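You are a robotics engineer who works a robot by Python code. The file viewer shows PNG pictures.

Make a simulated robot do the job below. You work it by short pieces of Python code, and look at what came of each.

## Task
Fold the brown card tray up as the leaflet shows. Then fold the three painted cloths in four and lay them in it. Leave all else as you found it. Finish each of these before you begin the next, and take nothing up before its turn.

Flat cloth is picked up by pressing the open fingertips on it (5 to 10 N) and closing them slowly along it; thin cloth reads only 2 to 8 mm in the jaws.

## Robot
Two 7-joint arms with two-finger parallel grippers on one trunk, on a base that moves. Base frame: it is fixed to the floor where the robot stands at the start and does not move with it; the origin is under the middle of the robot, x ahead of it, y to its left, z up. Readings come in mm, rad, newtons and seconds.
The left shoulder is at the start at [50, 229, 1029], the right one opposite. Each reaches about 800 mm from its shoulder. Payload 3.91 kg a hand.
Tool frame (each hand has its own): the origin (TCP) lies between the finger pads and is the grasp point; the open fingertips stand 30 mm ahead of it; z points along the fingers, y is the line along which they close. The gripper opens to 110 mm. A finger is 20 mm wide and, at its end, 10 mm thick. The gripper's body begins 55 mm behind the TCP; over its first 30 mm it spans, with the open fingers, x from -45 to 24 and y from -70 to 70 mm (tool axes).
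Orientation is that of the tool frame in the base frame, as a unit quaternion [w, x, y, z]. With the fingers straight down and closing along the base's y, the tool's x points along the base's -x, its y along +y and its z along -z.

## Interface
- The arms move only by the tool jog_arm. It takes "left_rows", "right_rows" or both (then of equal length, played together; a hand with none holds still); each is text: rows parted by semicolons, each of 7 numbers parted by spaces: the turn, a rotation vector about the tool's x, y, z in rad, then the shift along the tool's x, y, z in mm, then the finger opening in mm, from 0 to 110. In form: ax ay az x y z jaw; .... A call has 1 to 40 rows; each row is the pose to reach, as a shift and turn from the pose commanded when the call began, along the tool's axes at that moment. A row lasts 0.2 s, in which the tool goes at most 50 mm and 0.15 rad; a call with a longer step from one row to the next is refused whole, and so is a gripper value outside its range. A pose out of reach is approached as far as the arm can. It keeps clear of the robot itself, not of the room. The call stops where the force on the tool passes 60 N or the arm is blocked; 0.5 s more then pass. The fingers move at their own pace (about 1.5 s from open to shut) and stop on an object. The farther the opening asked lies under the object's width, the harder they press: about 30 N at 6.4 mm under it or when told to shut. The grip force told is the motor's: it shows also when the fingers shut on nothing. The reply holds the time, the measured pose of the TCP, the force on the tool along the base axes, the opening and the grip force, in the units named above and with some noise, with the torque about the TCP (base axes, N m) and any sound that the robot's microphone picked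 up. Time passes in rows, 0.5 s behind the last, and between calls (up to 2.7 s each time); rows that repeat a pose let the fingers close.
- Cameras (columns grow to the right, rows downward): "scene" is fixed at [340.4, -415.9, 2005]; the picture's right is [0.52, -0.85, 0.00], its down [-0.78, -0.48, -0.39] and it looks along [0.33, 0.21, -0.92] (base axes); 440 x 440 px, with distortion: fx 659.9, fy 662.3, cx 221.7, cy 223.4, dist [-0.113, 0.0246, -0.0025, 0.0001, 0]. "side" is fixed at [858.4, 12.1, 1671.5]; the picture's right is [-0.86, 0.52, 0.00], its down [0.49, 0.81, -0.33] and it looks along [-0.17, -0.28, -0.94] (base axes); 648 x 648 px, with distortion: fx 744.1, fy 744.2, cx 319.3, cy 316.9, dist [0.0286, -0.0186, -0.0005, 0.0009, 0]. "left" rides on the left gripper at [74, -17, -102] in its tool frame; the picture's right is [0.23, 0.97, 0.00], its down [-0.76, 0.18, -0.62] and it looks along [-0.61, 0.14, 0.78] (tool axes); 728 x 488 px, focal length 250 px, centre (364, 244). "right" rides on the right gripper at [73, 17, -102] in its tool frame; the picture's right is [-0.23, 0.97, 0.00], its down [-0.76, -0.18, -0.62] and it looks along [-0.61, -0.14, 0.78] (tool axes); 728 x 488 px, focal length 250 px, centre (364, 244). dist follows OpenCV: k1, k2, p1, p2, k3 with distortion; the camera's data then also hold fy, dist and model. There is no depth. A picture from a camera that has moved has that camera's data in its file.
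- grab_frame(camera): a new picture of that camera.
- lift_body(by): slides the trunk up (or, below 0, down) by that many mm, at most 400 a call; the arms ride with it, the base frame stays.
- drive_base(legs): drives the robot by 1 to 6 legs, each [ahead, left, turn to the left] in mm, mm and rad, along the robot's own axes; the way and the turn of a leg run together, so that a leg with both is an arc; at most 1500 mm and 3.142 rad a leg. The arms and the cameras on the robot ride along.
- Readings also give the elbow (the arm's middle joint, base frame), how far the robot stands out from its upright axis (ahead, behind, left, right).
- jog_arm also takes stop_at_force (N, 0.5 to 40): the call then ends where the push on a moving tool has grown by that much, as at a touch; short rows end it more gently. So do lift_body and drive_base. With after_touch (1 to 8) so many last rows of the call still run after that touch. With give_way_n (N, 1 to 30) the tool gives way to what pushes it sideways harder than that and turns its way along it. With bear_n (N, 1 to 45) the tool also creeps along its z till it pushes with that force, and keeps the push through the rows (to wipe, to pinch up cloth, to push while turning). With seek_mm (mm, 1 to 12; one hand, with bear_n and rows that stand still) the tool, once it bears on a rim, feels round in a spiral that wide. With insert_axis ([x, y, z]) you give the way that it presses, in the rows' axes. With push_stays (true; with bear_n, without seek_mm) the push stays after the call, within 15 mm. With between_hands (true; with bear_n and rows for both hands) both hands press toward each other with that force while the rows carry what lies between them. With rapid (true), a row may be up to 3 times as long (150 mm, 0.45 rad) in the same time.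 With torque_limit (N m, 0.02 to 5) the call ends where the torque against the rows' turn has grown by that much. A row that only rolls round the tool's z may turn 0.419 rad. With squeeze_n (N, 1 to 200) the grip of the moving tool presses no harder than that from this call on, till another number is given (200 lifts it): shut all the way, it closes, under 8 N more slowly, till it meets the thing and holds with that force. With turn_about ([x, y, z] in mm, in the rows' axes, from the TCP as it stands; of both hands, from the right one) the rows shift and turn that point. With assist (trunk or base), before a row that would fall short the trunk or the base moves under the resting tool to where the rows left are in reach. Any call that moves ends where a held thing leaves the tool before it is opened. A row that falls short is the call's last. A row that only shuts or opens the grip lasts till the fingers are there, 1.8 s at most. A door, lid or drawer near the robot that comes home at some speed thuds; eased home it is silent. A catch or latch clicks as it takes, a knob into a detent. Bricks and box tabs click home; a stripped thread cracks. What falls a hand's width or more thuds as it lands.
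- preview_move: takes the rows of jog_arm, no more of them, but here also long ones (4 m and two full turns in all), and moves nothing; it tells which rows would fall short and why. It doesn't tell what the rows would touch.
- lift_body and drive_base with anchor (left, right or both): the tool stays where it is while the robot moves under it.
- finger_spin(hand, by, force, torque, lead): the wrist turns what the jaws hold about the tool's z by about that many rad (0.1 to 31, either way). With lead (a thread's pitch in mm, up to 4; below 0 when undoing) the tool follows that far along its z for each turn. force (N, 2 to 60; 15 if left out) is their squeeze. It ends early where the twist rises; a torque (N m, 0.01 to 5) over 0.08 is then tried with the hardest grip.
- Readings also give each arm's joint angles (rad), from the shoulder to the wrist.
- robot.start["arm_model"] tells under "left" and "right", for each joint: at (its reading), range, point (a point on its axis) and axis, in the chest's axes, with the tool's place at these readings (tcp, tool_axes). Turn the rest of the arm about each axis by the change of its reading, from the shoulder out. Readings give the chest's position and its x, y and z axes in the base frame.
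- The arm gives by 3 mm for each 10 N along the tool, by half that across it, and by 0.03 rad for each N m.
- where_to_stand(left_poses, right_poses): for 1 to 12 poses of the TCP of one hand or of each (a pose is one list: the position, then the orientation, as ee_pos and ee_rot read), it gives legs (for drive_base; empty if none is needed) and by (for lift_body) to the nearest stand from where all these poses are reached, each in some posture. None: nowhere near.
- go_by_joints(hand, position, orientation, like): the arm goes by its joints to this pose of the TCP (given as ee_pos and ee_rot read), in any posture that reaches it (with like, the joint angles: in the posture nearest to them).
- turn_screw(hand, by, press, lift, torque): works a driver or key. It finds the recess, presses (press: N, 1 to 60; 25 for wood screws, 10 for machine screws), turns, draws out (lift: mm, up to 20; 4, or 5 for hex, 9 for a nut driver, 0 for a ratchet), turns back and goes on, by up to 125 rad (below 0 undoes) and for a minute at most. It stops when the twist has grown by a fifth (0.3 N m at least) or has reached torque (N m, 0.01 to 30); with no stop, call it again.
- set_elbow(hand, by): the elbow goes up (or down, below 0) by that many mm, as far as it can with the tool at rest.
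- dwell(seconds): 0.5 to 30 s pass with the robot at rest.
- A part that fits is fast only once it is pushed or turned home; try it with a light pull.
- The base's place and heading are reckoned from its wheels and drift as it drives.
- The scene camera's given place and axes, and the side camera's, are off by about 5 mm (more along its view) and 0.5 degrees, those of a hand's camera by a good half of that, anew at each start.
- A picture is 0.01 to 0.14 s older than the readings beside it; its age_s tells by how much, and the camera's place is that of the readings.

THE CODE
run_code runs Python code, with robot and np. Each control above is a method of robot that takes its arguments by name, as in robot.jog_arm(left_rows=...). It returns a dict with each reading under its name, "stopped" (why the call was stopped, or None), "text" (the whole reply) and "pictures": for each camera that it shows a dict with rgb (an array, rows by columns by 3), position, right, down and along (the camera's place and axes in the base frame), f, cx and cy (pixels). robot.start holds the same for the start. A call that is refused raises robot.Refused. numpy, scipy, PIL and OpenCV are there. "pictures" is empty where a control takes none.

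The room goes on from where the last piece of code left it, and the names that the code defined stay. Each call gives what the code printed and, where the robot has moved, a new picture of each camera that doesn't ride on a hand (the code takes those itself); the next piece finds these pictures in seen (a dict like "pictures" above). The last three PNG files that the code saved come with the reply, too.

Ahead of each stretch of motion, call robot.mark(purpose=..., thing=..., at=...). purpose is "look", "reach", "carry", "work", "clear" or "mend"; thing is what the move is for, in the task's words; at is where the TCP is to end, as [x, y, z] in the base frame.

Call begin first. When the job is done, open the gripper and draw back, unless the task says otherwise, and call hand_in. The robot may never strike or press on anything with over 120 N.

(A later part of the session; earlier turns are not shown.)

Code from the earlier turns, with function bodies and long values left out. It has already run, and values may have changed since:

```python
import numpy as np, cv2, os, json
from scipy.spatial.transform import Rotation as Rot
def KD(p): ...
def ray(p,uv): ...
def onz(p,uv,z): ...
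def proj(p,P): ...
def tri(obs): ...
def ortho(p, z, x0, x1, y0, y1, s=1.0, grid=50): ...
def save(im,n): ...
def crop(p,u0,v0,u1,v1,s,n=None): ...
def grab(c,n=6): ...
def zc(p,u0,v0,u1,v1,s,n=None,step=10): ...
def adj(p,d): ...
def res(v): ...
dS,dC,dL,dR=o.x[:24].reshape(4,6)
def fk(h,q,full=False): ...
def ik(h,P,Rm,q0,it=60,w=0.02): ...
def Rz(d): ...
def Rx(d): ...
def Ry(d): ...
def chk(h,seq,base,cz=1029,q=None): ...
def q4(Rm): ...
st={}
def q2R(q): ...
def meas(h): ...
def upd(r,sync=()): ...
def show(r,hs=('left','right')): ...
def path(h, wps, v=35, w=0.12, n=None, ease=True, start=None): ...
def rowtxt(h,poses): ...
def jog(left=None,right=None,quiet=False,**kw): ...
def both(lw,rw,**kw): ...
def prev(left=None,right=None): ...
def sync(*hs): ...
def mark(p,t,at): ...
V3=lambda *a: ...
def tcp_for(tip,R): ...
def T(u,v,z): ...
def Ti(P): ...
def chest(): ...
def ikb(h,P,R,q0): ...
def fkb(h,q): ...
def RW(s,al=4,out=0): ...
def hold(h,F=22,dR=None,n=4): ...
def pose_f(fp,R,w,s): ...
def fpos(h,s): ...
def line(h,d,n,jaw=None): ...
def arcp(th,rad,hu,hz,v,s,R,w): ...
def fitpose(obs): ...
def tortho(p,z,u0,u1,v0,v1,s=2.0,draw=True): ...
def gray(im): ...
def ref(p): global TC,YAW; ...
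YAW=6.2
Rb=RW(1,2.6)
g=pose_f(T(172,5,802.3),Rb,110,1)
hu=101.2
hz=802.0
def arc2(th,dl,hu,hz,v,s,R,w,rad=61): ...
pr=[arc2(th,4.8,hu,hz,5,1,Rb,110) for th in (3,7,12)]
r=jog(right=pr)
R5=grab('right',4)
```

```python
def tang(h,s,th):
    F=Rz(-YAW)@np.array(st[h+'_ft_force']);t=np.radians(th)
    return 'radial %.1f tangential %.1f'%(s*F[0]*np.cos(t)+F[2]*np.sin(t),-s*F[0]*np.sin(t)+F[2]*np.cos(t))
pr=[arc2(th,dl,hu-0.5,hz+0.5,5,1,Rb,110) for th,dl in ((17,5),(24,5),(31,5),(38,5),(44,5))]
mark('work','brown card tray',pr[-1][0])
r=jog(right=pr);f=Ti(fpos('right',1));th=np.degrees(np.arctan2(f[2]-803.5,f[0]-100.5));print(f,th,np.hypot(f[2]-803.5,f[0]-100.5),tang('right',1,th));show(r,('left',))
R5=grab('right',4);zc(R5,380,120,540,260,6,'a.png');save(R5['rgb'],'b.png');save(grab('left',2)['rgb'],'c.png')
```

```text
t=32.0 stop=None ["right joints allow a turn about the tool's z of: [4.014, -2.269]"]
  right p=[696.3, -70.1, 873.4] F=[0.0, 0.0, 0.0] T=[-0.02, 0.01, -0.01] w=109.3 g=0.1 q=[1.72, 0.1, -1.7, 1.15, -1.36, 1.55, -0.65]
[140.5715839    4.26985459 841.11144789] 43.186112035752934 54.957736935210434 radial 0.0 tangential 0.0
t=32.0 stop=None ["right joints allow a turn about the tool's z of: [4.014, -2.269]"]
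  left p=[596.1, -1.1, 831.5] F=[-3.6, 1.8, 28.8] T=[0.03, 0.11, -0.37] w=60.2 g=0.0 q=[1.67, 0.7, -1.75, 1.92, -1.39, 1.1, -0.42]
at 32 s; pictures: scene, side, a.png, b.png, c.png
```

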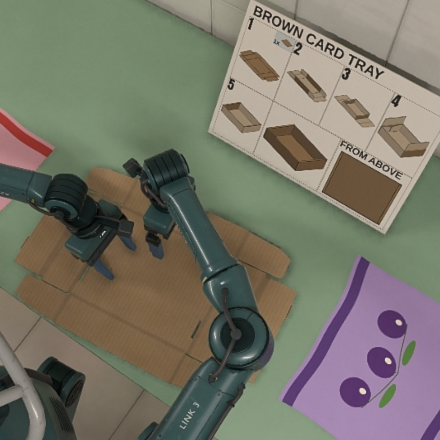

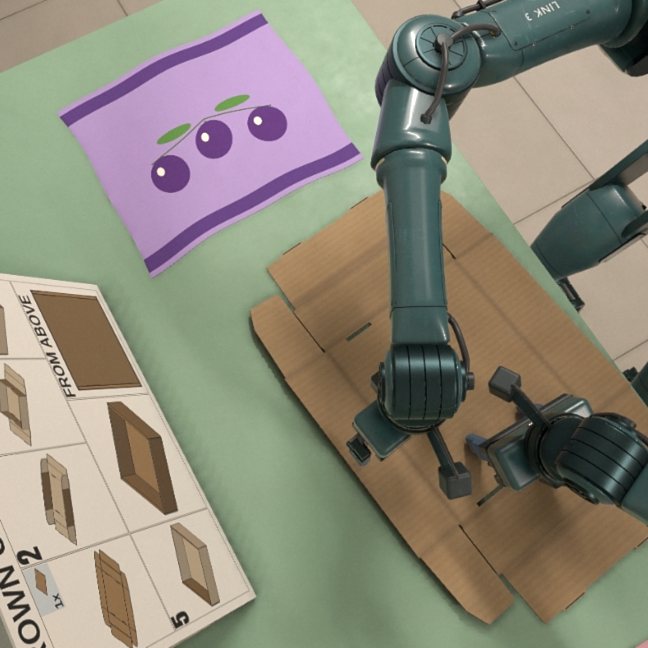

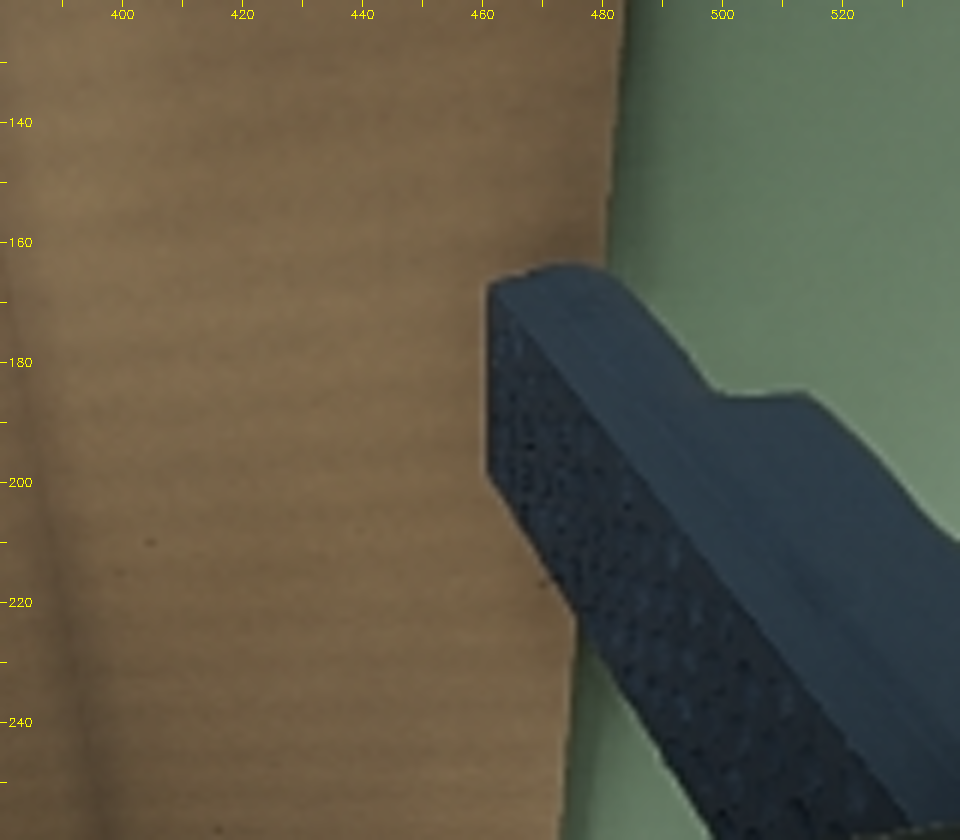

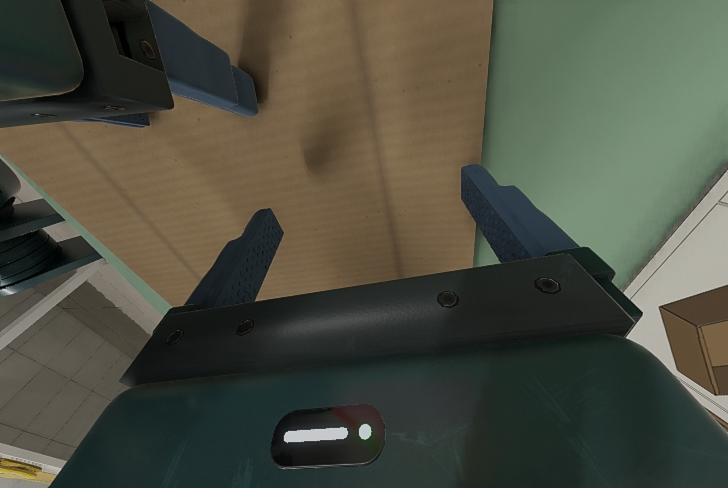

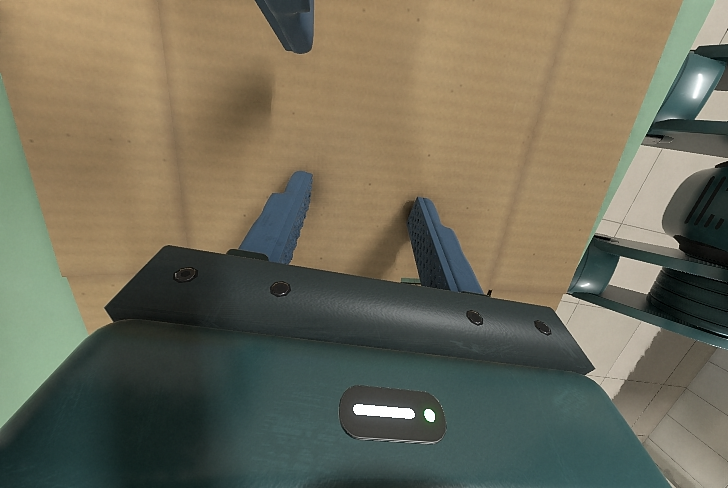

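```python
A_,B_,HW=103.8,126.7,61.0
def model(ang,z0=800):
    g=lambda k:np.radians(ang.get(k,0));P={}
    P['floor']=[V3(a*A_,b*B_,0) for a,b in((1,1),(1,-1),(-1,-1),(-1,1))]
    for s,sn in((1,'B'),(-1,'F')):
        t=g(sn);d=V3(s*np.cos(t),0,np.sin(t));n=V3(-s*np.sin(t),0,np.cos(t));o_=V3(s*A_,0,0)
        P[sn]=[o_+d*a+V3(0,b*126.2,0) for a,b in((0,1),(HW,1),(HW,-1),(0,-1))]
        for e,en in((1,'L'),(-1,'R')):
            p=g(sn+en);l=V3(0,e,0)*np.cos(p)+n*np.sin(p)
            P[sn+en]=[o_+V3(0,e*126.2,0)+d*a+l*b for a,b in((1.5,0),(59.5,0),(54,71.5),(43.5,97),(2,97))]
    for e,en in((1,'L'),(-1,'R')):
        o_=V3(0,e*B_,0);t=0
        for k,ln,w in(('1',65.5,104.5),('2',8,99),('3',60,97.5)):
            t+=g(en+k);d=V3(0,e*np.cos(t),np.sin(t))
            P[en+k]=[o_+V3(w,0,0),o_+V3(w,0,0)+d*ln,o_-V3(w,0,0)+d*ln,o_-V3(w,0,0)];o_=o_+d*ln
    for a in(1,-1):
        for b in(1,-1): P['s%d%d'%(a,b)]=[V3(a*(54.3+i*18.5),b*(122.4+j*2.2),0) for i,j in((1,1),(1,-1),(-1,-1),(-1,1))]
    return {k:np.array([T(p[0],p[1],p[2]+z0) for p in v]) for k,v in P.items()}
def overlay(p,ang,z0=800,off=(0,0,0),s=2,box=None):
    im=cv2.resize(p['rgb'],None,fx=s,fy=s,interpolation=cv2.INTER_CUBIC).copy()
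    for k,v in model(ang,z0).items():
        v=v+np.array(off)
        for i in range(len(v)):
            seg=v[i]+(v[(i+1)%len(v)]-v[i])*np.linspace(0,1,14)[:,None]
            for q in proj(p,seg):
                if abs(q).max()<3000: cv2.circle(im,(int((q[0]+.5)*s),int((q[1]+.5)*s)),1,(255,0,0),-1)
    if box: im=im[box[1]*s:box[3]*s,box[0]*s:box[2]*s]
    return im
L4=grab('left',3);S4=grab('side',3);C4=grab('scene',3)
TC=V3(608.3,-83.4,0);YAW=5.6
save(overlay(L4,{'B':12},800.5),'a.png')
save(overlay(adj(S4,dS),{'B':12},800,s=3,box=(220,170,648,648)),'b.png')
save(overlay(adj(C4,dC),{'B':12},800,s=4,box=(0,150,320,410)),'c.png')
```

```text
at 32 s; pictures: a.png, b.png, c.png
```

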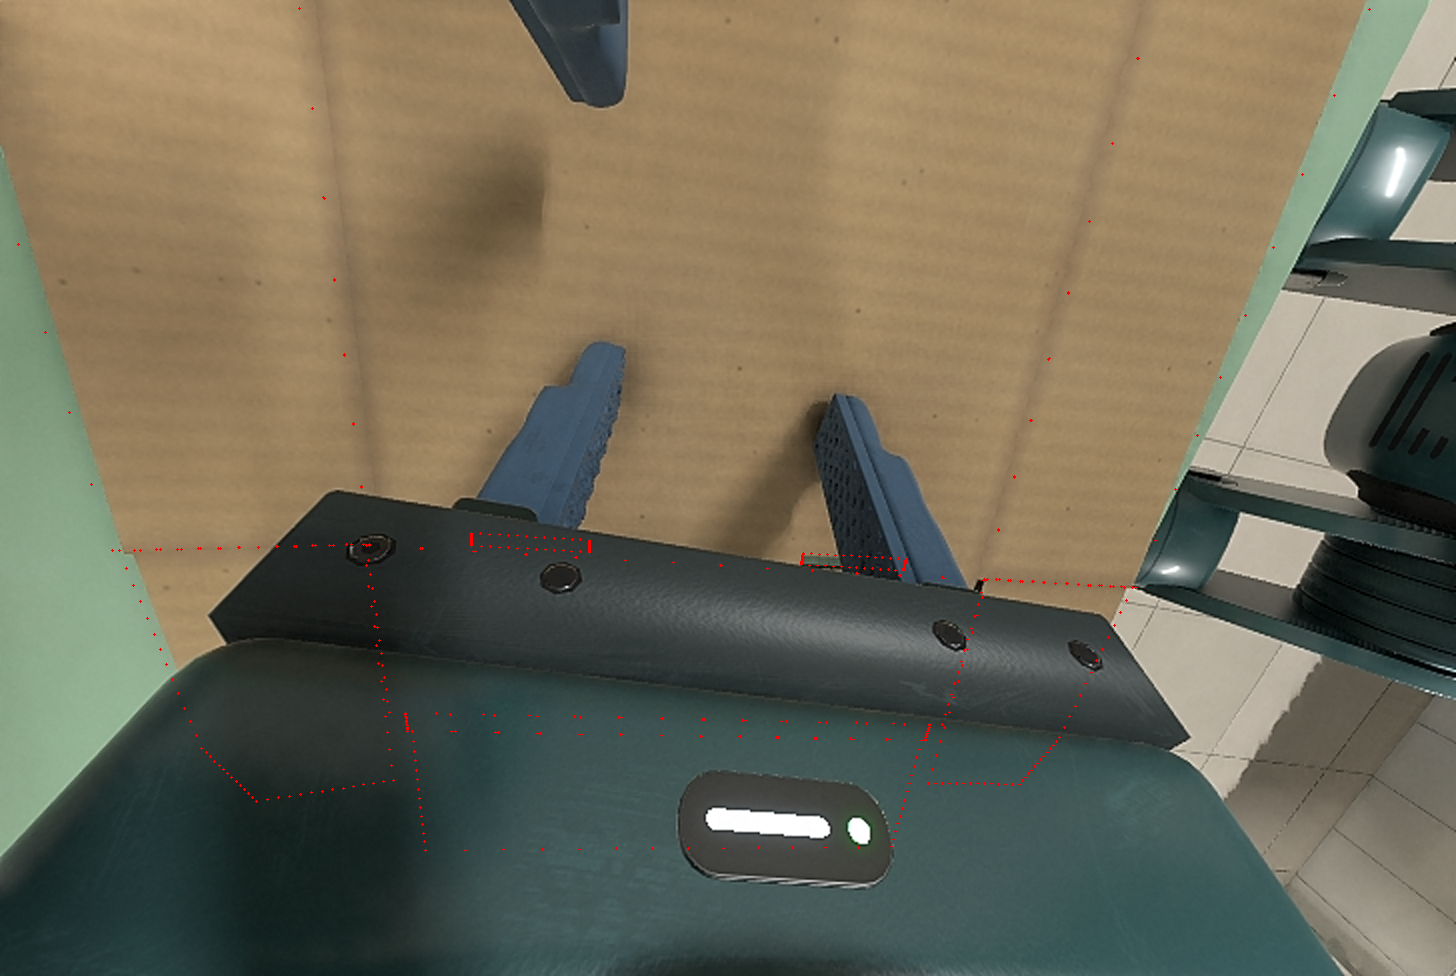

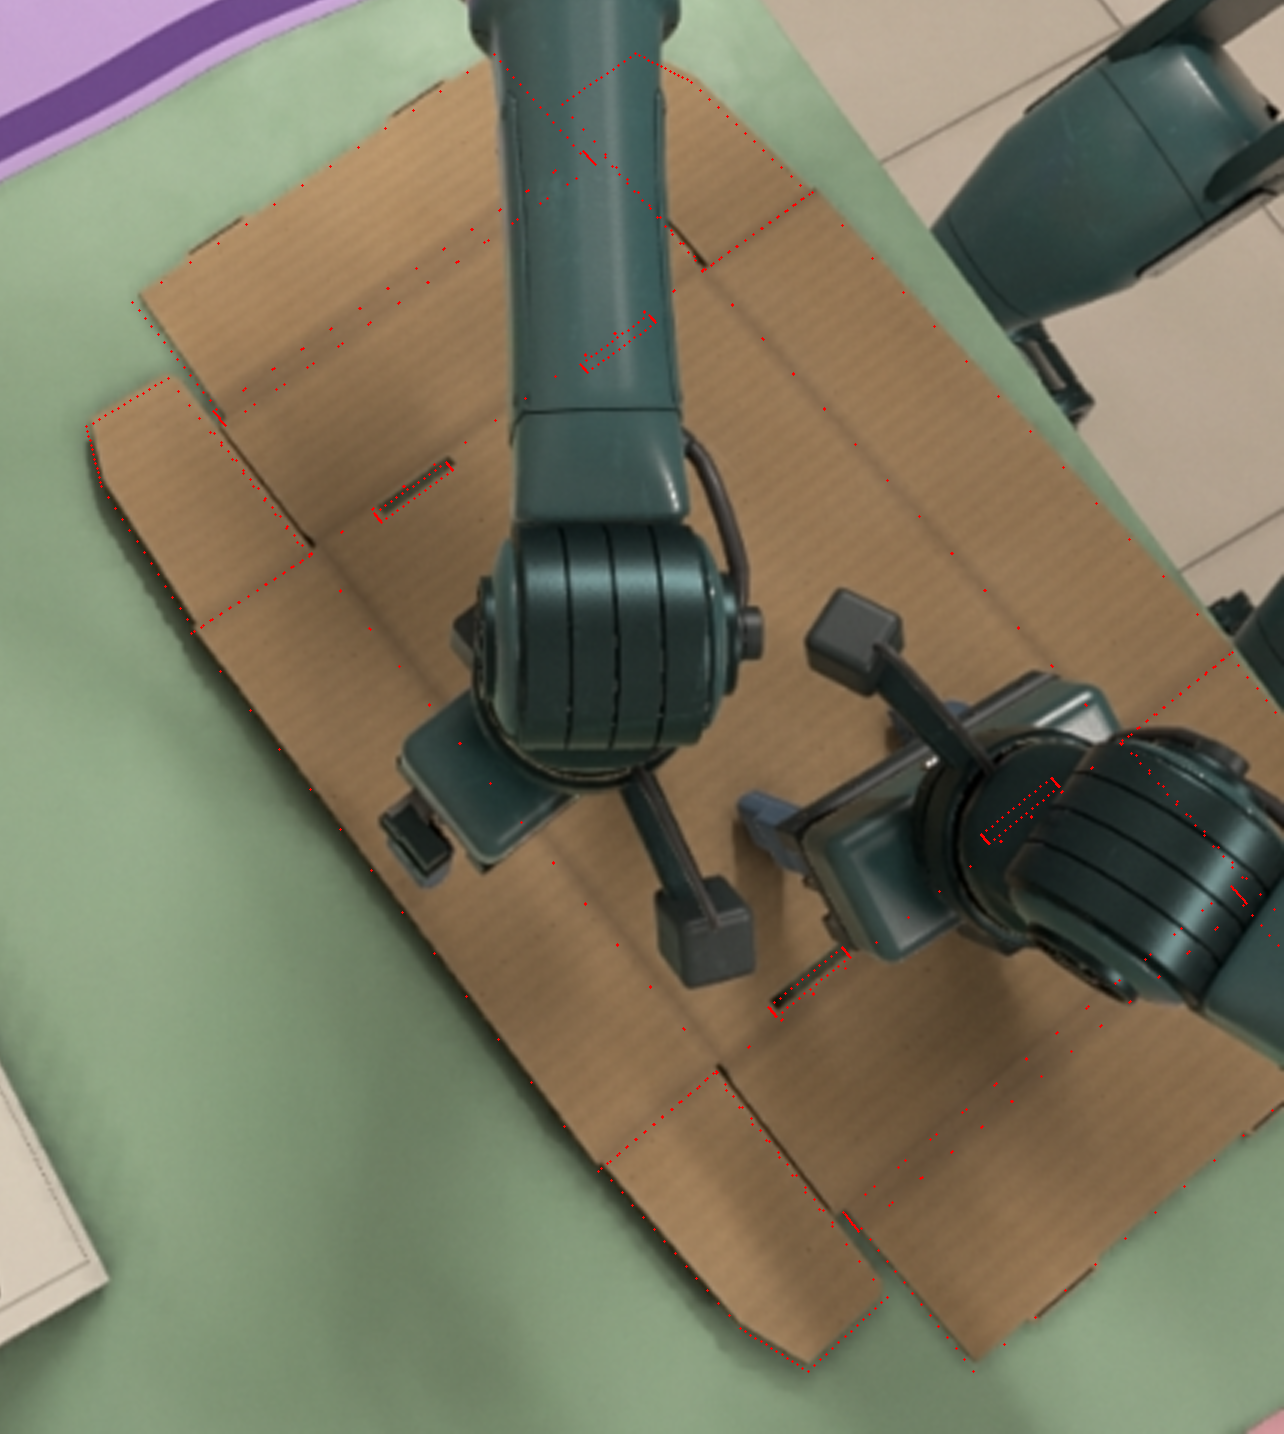

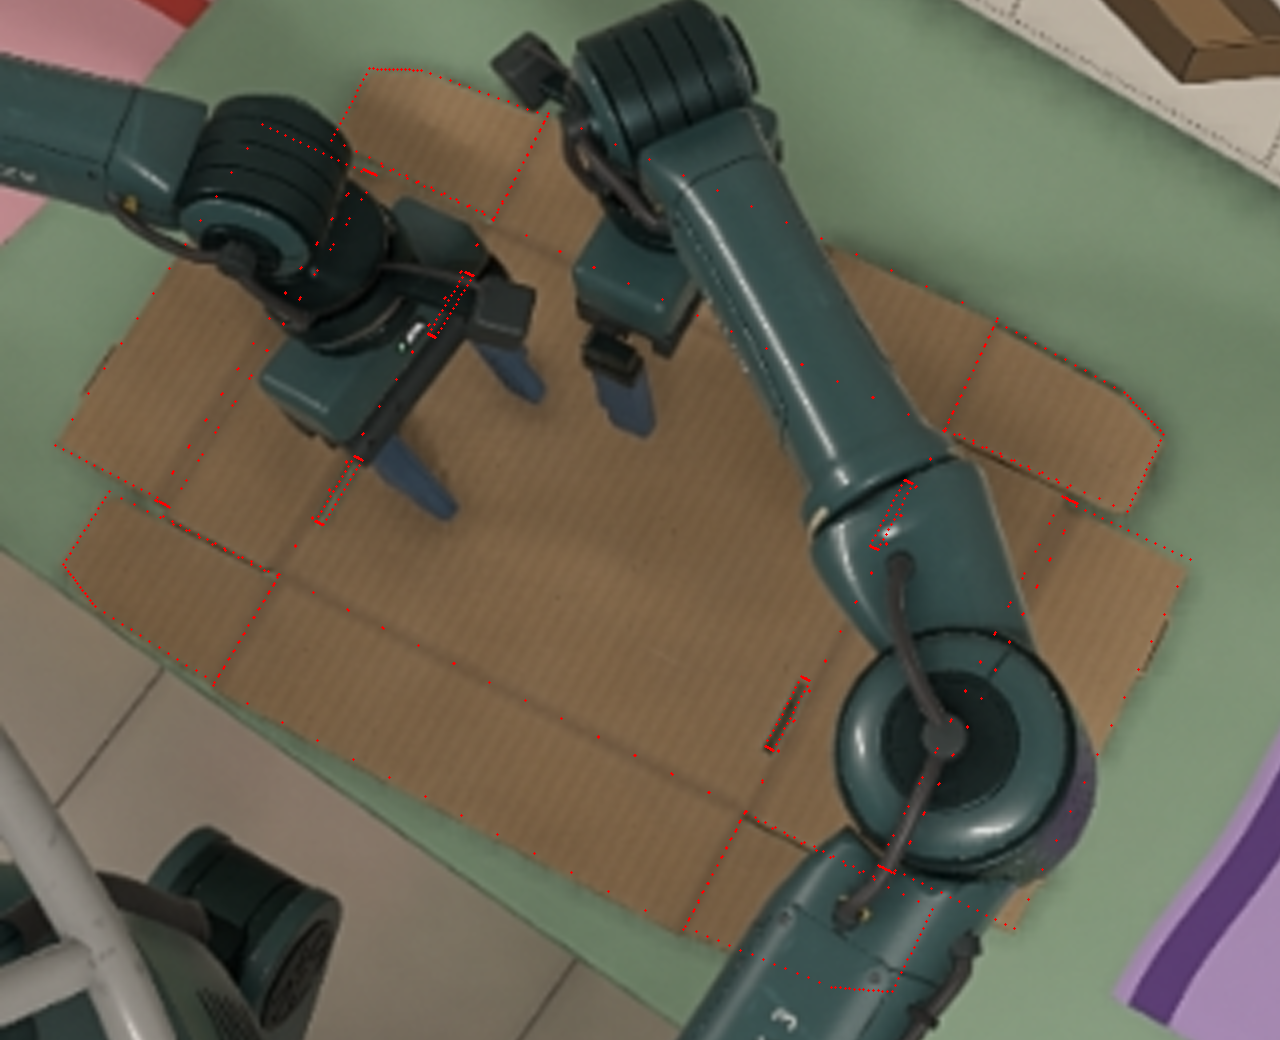

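```python
def wallpose(th,e,dl,hu,hz,v,s,R,w):
    t=np.radians(th)
    C=T(hu+s*(61*np.cos(t)+2.5*np.sin(t)-dl),v,hz+61*np.sin(t)-2.5*np.cos(t))
    return pose_f(C+e*R[:,2],R,w,s)
def pushpose(th,hgt,hu,hz,v,s,R,w):
    t=np.radians(th);return pose_f(T(hu+s*(hgt/np.tan(t)+2.5/np.sin(t)),v,hz+hgt),R,w,s)
sync('right')
Rb=RW(1,5);v=-35
g=pose_f(T(168,v,805.5),Rb,100,1)
pr=path('right',[pose_f(T(168,-12,835),Rb,104,1),pose_f(T(169,v,815),Rb,100,1),g],v=25)
prev(right=pr)
mark('mend','brown card tray',g[0])
r=jog(right=pr);print(Ti(fpos('right',1)))
R5=grab('right',3);save(overlay(R5,{'B':11.5},805.7,off=(-2,8,0)),'a.png')
```

```text
every row is in reach
t=33.4 stop=None ["right joints allow a turn about the tool's z of: [3.84, -2.094]"]
  right p=[731.7, -106.3, 840.2] F=[0.4, 0.0, 0.0] T=[-0.03, 0.05, 0.0] w=101.4 g=0.1 q=[1.65, 0.1, -1.72, 0.97, -1.37, 1.56, -0.81]
[168.58527535 -35.01968035 806.05905607]
at 33 s; pictures: scene, side, a.png
```

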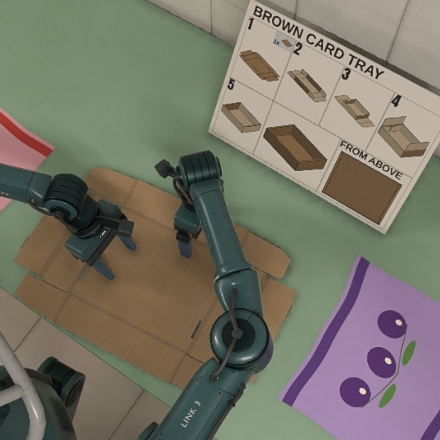

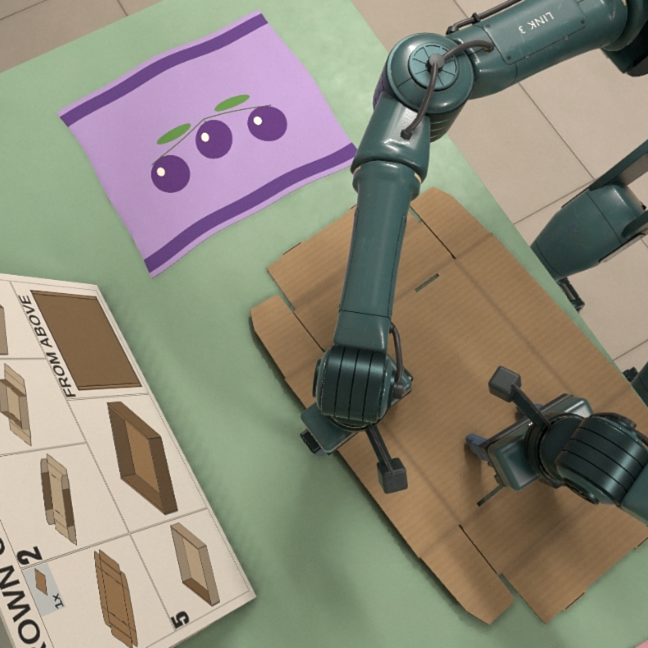

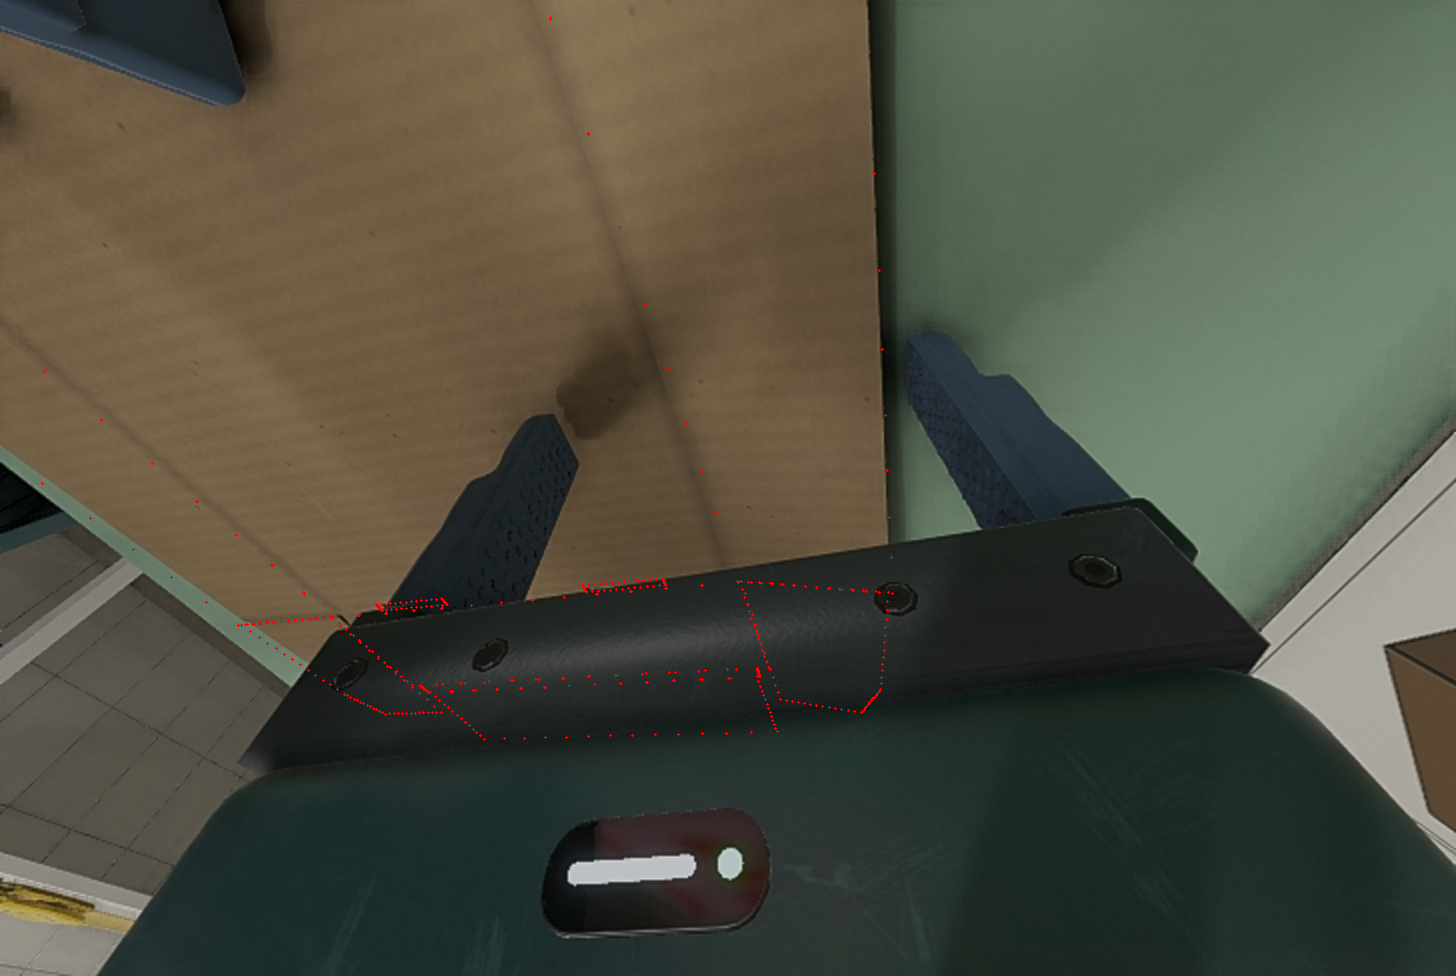

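```python
hu,hz=102.2,805.7
pr=[wallpose(th,e,dl,hu,hz,v,1,Rb,100) for th,e,dl in ((11.5,10.3,0),(12,10.3,3),(17,10.3,3.5),(25,10.3,3.5),(34,10.3,3.5),(43,10.3,3.5),(52,11,3),(61,12,2))]
mark('work','brown card tray',pr[-1][0])
r=jog(right=pr);print(Ti(fpos('right',1)),tang('right',1,60))
R5=grab('right',2);save(R5['rgb'],'a.png')
if np.linalg.norm(r['right_ft_force'])>1.5 and not r['stopped']:
    pr=[wallpose(72,13,0,hu,hz,v,1,Rb,90),wallpose(83,14,0,hu,hz,v,1,Rb,80),pushpose(93,46,hu,hz,v,1,Rb,70),pushpose(101,46,hu,hz,v,1,Rb,62),pushpose(105,46,hu,hz,v,1,Rb,60)]
    mark('work','brown card tray',pr[-1][0])
    r=jog(right=pr);print(Ti(fpos('right',1)),tang('right',1,103));show(r,('left',))
    R5=grab('right',2);save(R5['rgb'],'b.png');save(grab('left',2)['rgb'],'c.png')
```

```text
t=35.4 stop=None ["right joints allow a turn about the tool's z of: [4.014, -2.269]"]
  right p=[696.9, -109.7, 881.1] F=[6.7, 0.7, 0.9] T=[0.06, -0.18, 0.0] w=100.0 g=3.4 q=[1.73, 0.2, -1.69, 1.21, -1.34, 1.6, -0.67]
[133.21056272 -35.0916231  847.42239437] radial 4.1 tangential -5.4
t=36.8 stop=None ["right joints allow a turn about the tool's z of: [4.014, -2.269]"]
  right p=[678.3, -111.4, 886.6] F=[4.9, 1.2, 2.9] T=[0.04, -0.18, 0.0] w=61.0 g=2.5 q=[1.74, 0.25, -1.68, 1.31, -1.33, 1.59, -0.61]
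[ 95.09327614 -34.84686423 854.39347812] radial 1.7 tangential -5.5
t=36.8 stop=None ["right joints allow a turn about the tool's z of: [4.014, -2.269]"]
  left p=[596.1, -1.1, 831.5] F=[-4.1, 1.5, 29.1] T=[0.01, 0.12, -0.36] w=60.2 g=0.0 q=[1.67, 0.7, -1.75, 1.92, -1.39, 1.1, -0.42]
at 37 s; pictures: scene, side, a.png, b.png, c.png
```

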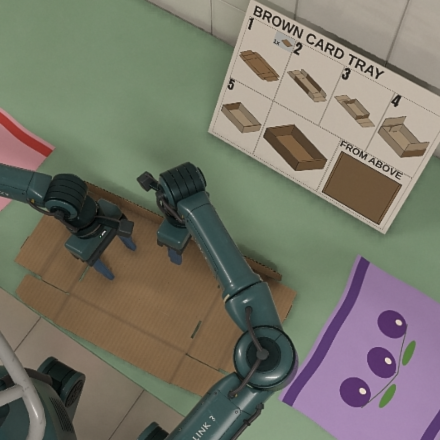

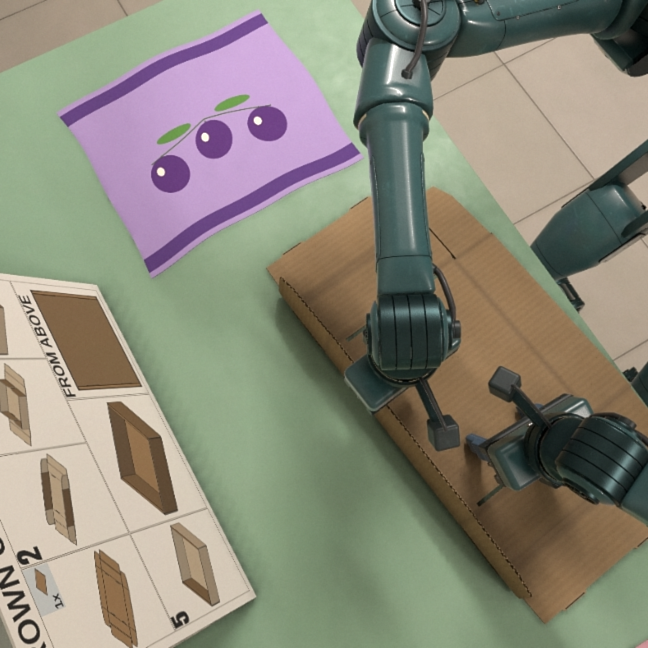

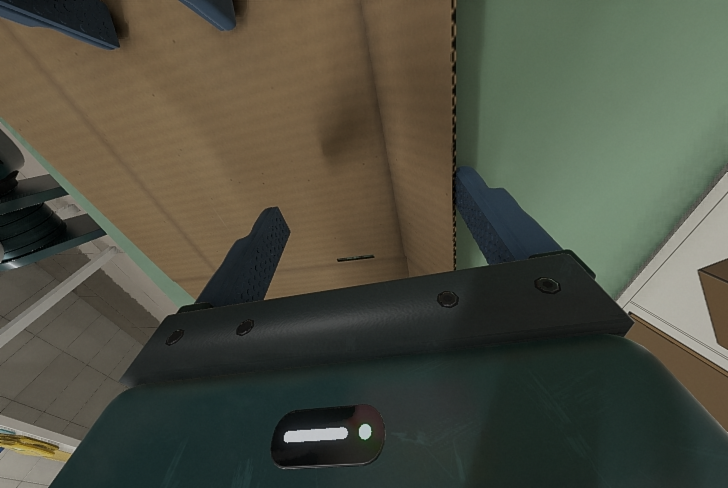

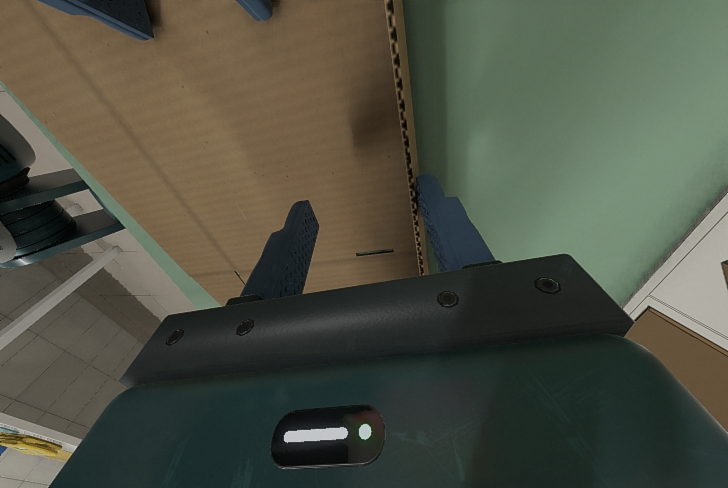

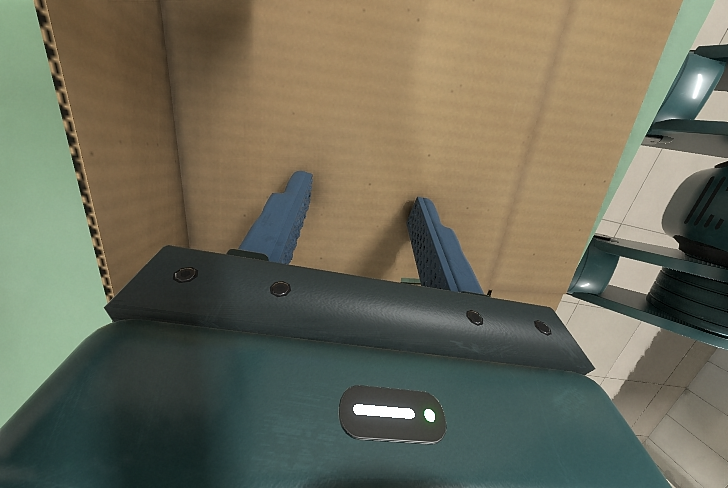

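```python
def wall_angle(p,uv,s,off=(0,0,0),z0=800.5):
    # angle at which the wall's top edge (mid thickness) passes through pixel uv
    best=None
    for th in np.arange(0,150,0.25):
        t=np.radians(th);P=np.array([T(s*(A_+61*np.cos(t)+1.25*np.sin(t)),vv,z0+61*np.sin(t)-1.25*np.cos(t)) for vv in np.linspace(-140,140,300)])+off
        d=np.linalg.norm(proj(p,P)-uv,axis=1).min()
        if best is None or d<best[1]: best=(th,round(d,1))
    return best
L4=grab('left',2);print('held',wall_angle(L4,(75,150),1))
pr=path('right',[pose_f(T(120,v,858),Rb,60,1)],v=12)
mark('clear','brown card tray',pr[-1][0])
r=jog(right=pr);print(Ti(fpos('right',1)))
L4=grab('left',2);save(overlay(L4,{'B':90},800.5),'a.png')
R5=grab('right',2);save(overlay(R5,{'B':90},805.7,off=(-2,8,0)),'b.png')
```

```text
held (np.float64(99.75), np.float64(0.5))
t=37.9 stop=None ["right joints allow a turn about the tool's z of: [3.84, -2.269]"]
  right p=[703.8, -108.3, 890.2] F=[1.4, -0.4, -1.0] T=[-0.05, -0.02, -0.04] w=60.5 g=0.9 q=[1.73, 0.18, -1.68, 1.14, -1.33, 1.63, -0.71]
[120.1534818  -34.27822058 857.6941549 ]
at 38 s; pictures: scene, side, a.png, b.png
```

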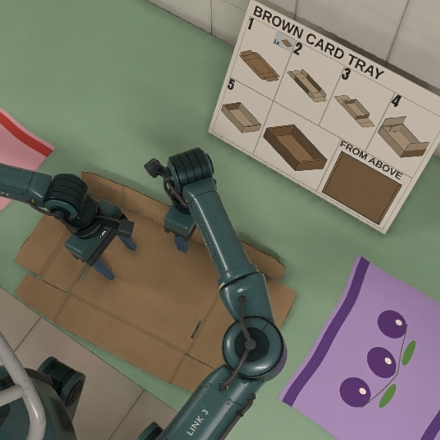

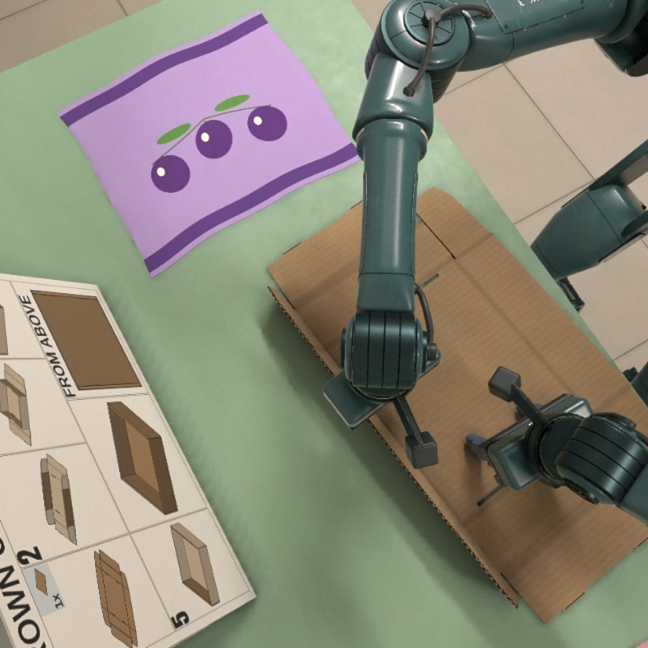

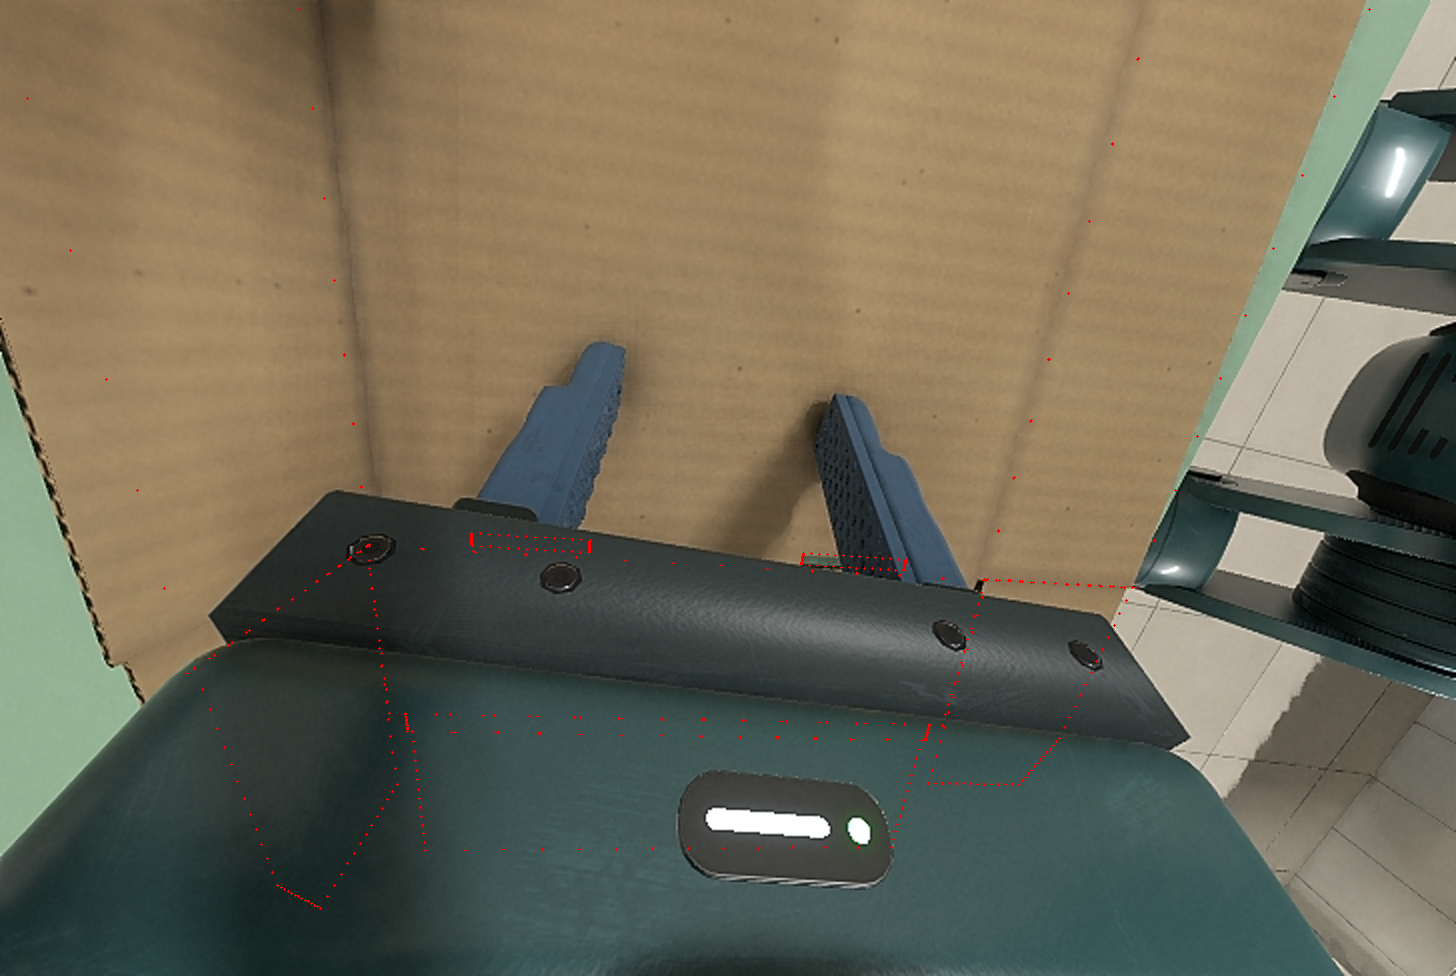

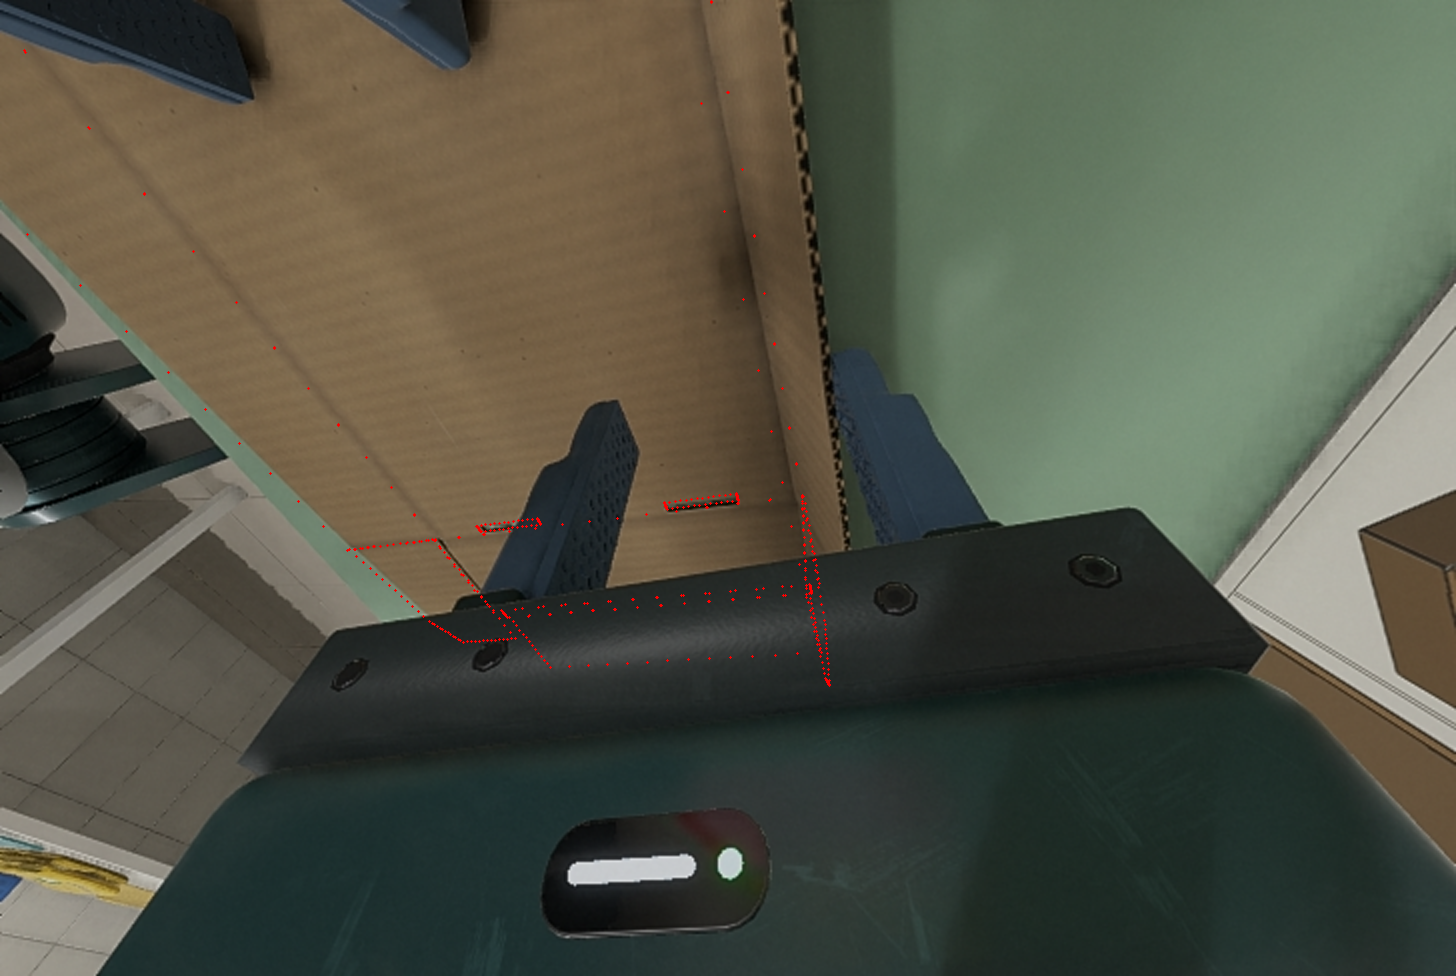

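```python
print('now',wall_angle(L4,(27,250),1))
pr=[pushpose(th,h_,hu,hz,v,1,Rb,w) for th,h_,w in ((84,48,56),(100,46,48),(113,43,40),(123,40,36),(129,38,36),(131,37,36))]
mark('work','brown card tray',pr[-1][0])
r=jog(right=pr);print(Ti(fpos('right',1)),tang('right',1,127))
L4=grab('left',2);save(overlay(L4,{'B':127},800.5),'a.png')
```

```text
now (np.float64(76.0), np.float64(0.2))
  ! right off by [1.3 1.4 3.8]
t=39.4 stop=None ["right joints allow a turn about the tool's z of: [3.84, -2.443]"]
  right p=[670.8, -111.2, 878.0] F=[2.6, 0.4, 5.7] T=[0.01, -0.14, -0.01] w=36.8 g=0.7 q=[1.74, 0.26, -1.71, 1.36, -1.33, 1.56, -0.58]
[ 75.67061959 -33.94943177 846.74814162] radial 3.0 tangential -5.5
at 40 s; pictures: scene, side, a.png
```

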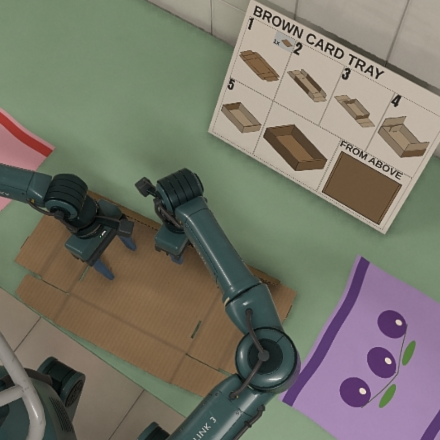

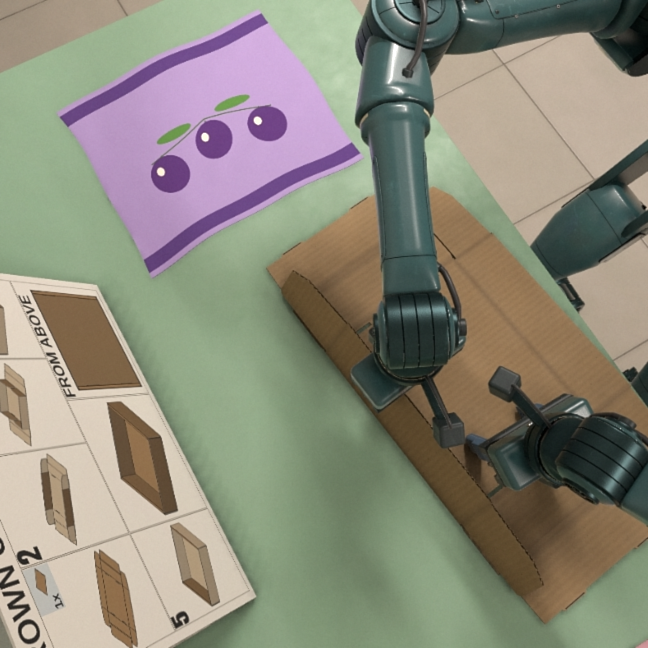

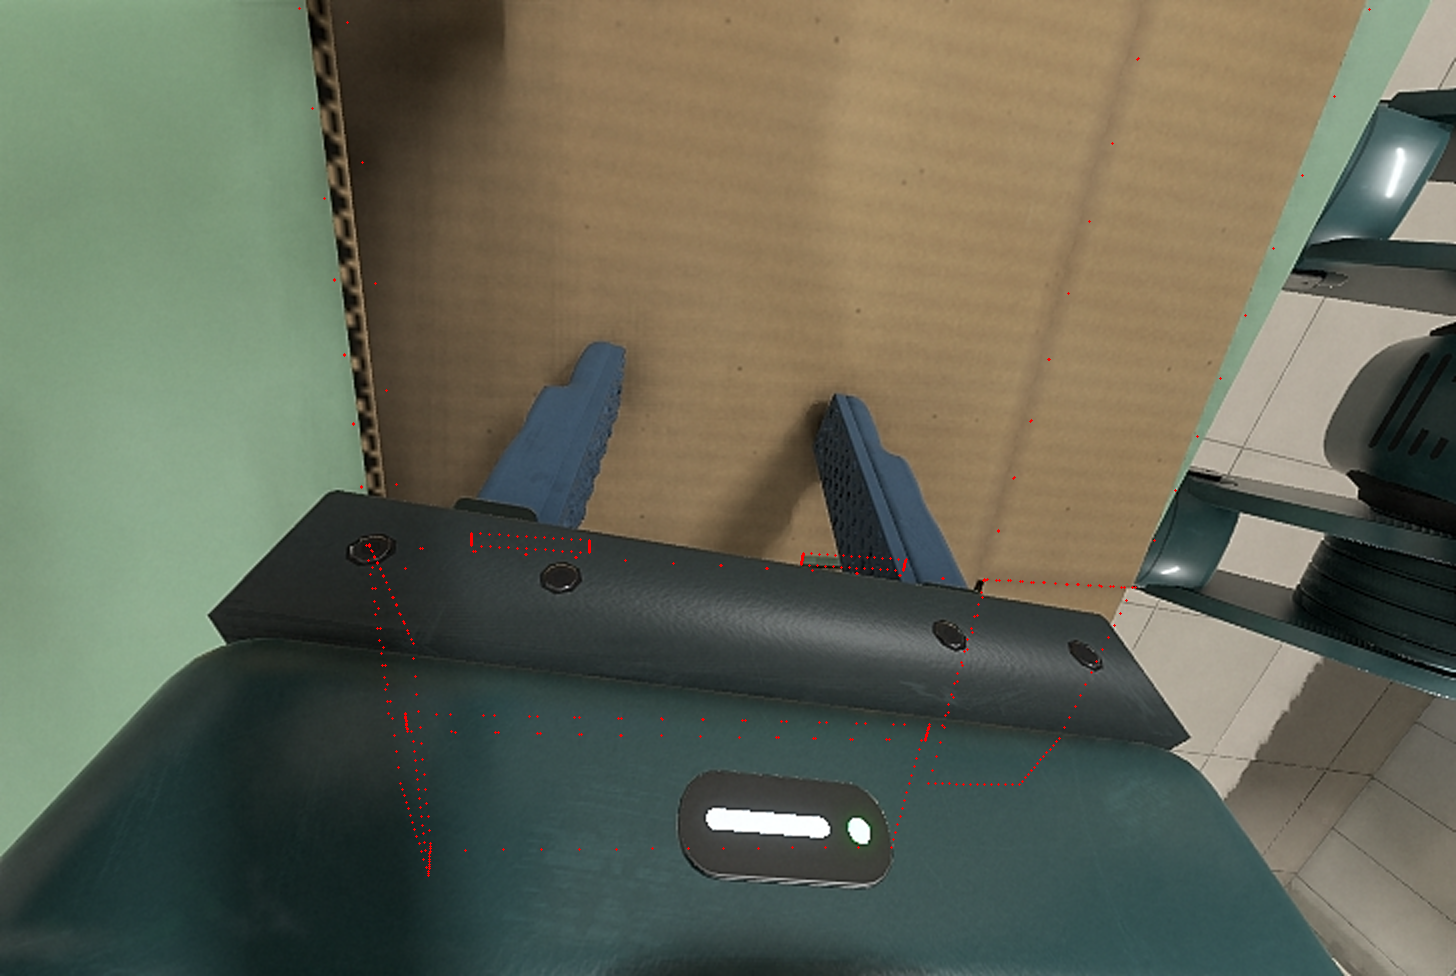

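```python
print('held',wall_angle(L4,(173,120),1))
pr=path('right',[pose_f(T(92,v,853),Rb,40,1),pose_f(T(118,v,858),Rb,50,1)],v=16)
mark('clear','brown card tray',pr[-1][0])
r=jog(right=pr);print(Ti(fpos('right',1)))
L4=grab('left',2);save(overlay(L4,{'B':90},800.5),'a.png')
```

```text
held (np.float64(125.0), np.float64(1.0))
t=40.6 stop=None ["right joints allow a turn about the tool's z of: [3.84, -2.269]"]
  right p=[706.4, -108.0, 890.7] F=[0.5, 0.0, -0.3] T=[0.01, -0.02, 0.0] w=50.3 g=0.2 q=[1.74, 0.17, -1.7, 1.13, -1.31, 1.62, -0.72]
[117.69058371 -34.33450308 858.63718963]
at 41 s; pictures: scene, side, a.png
```

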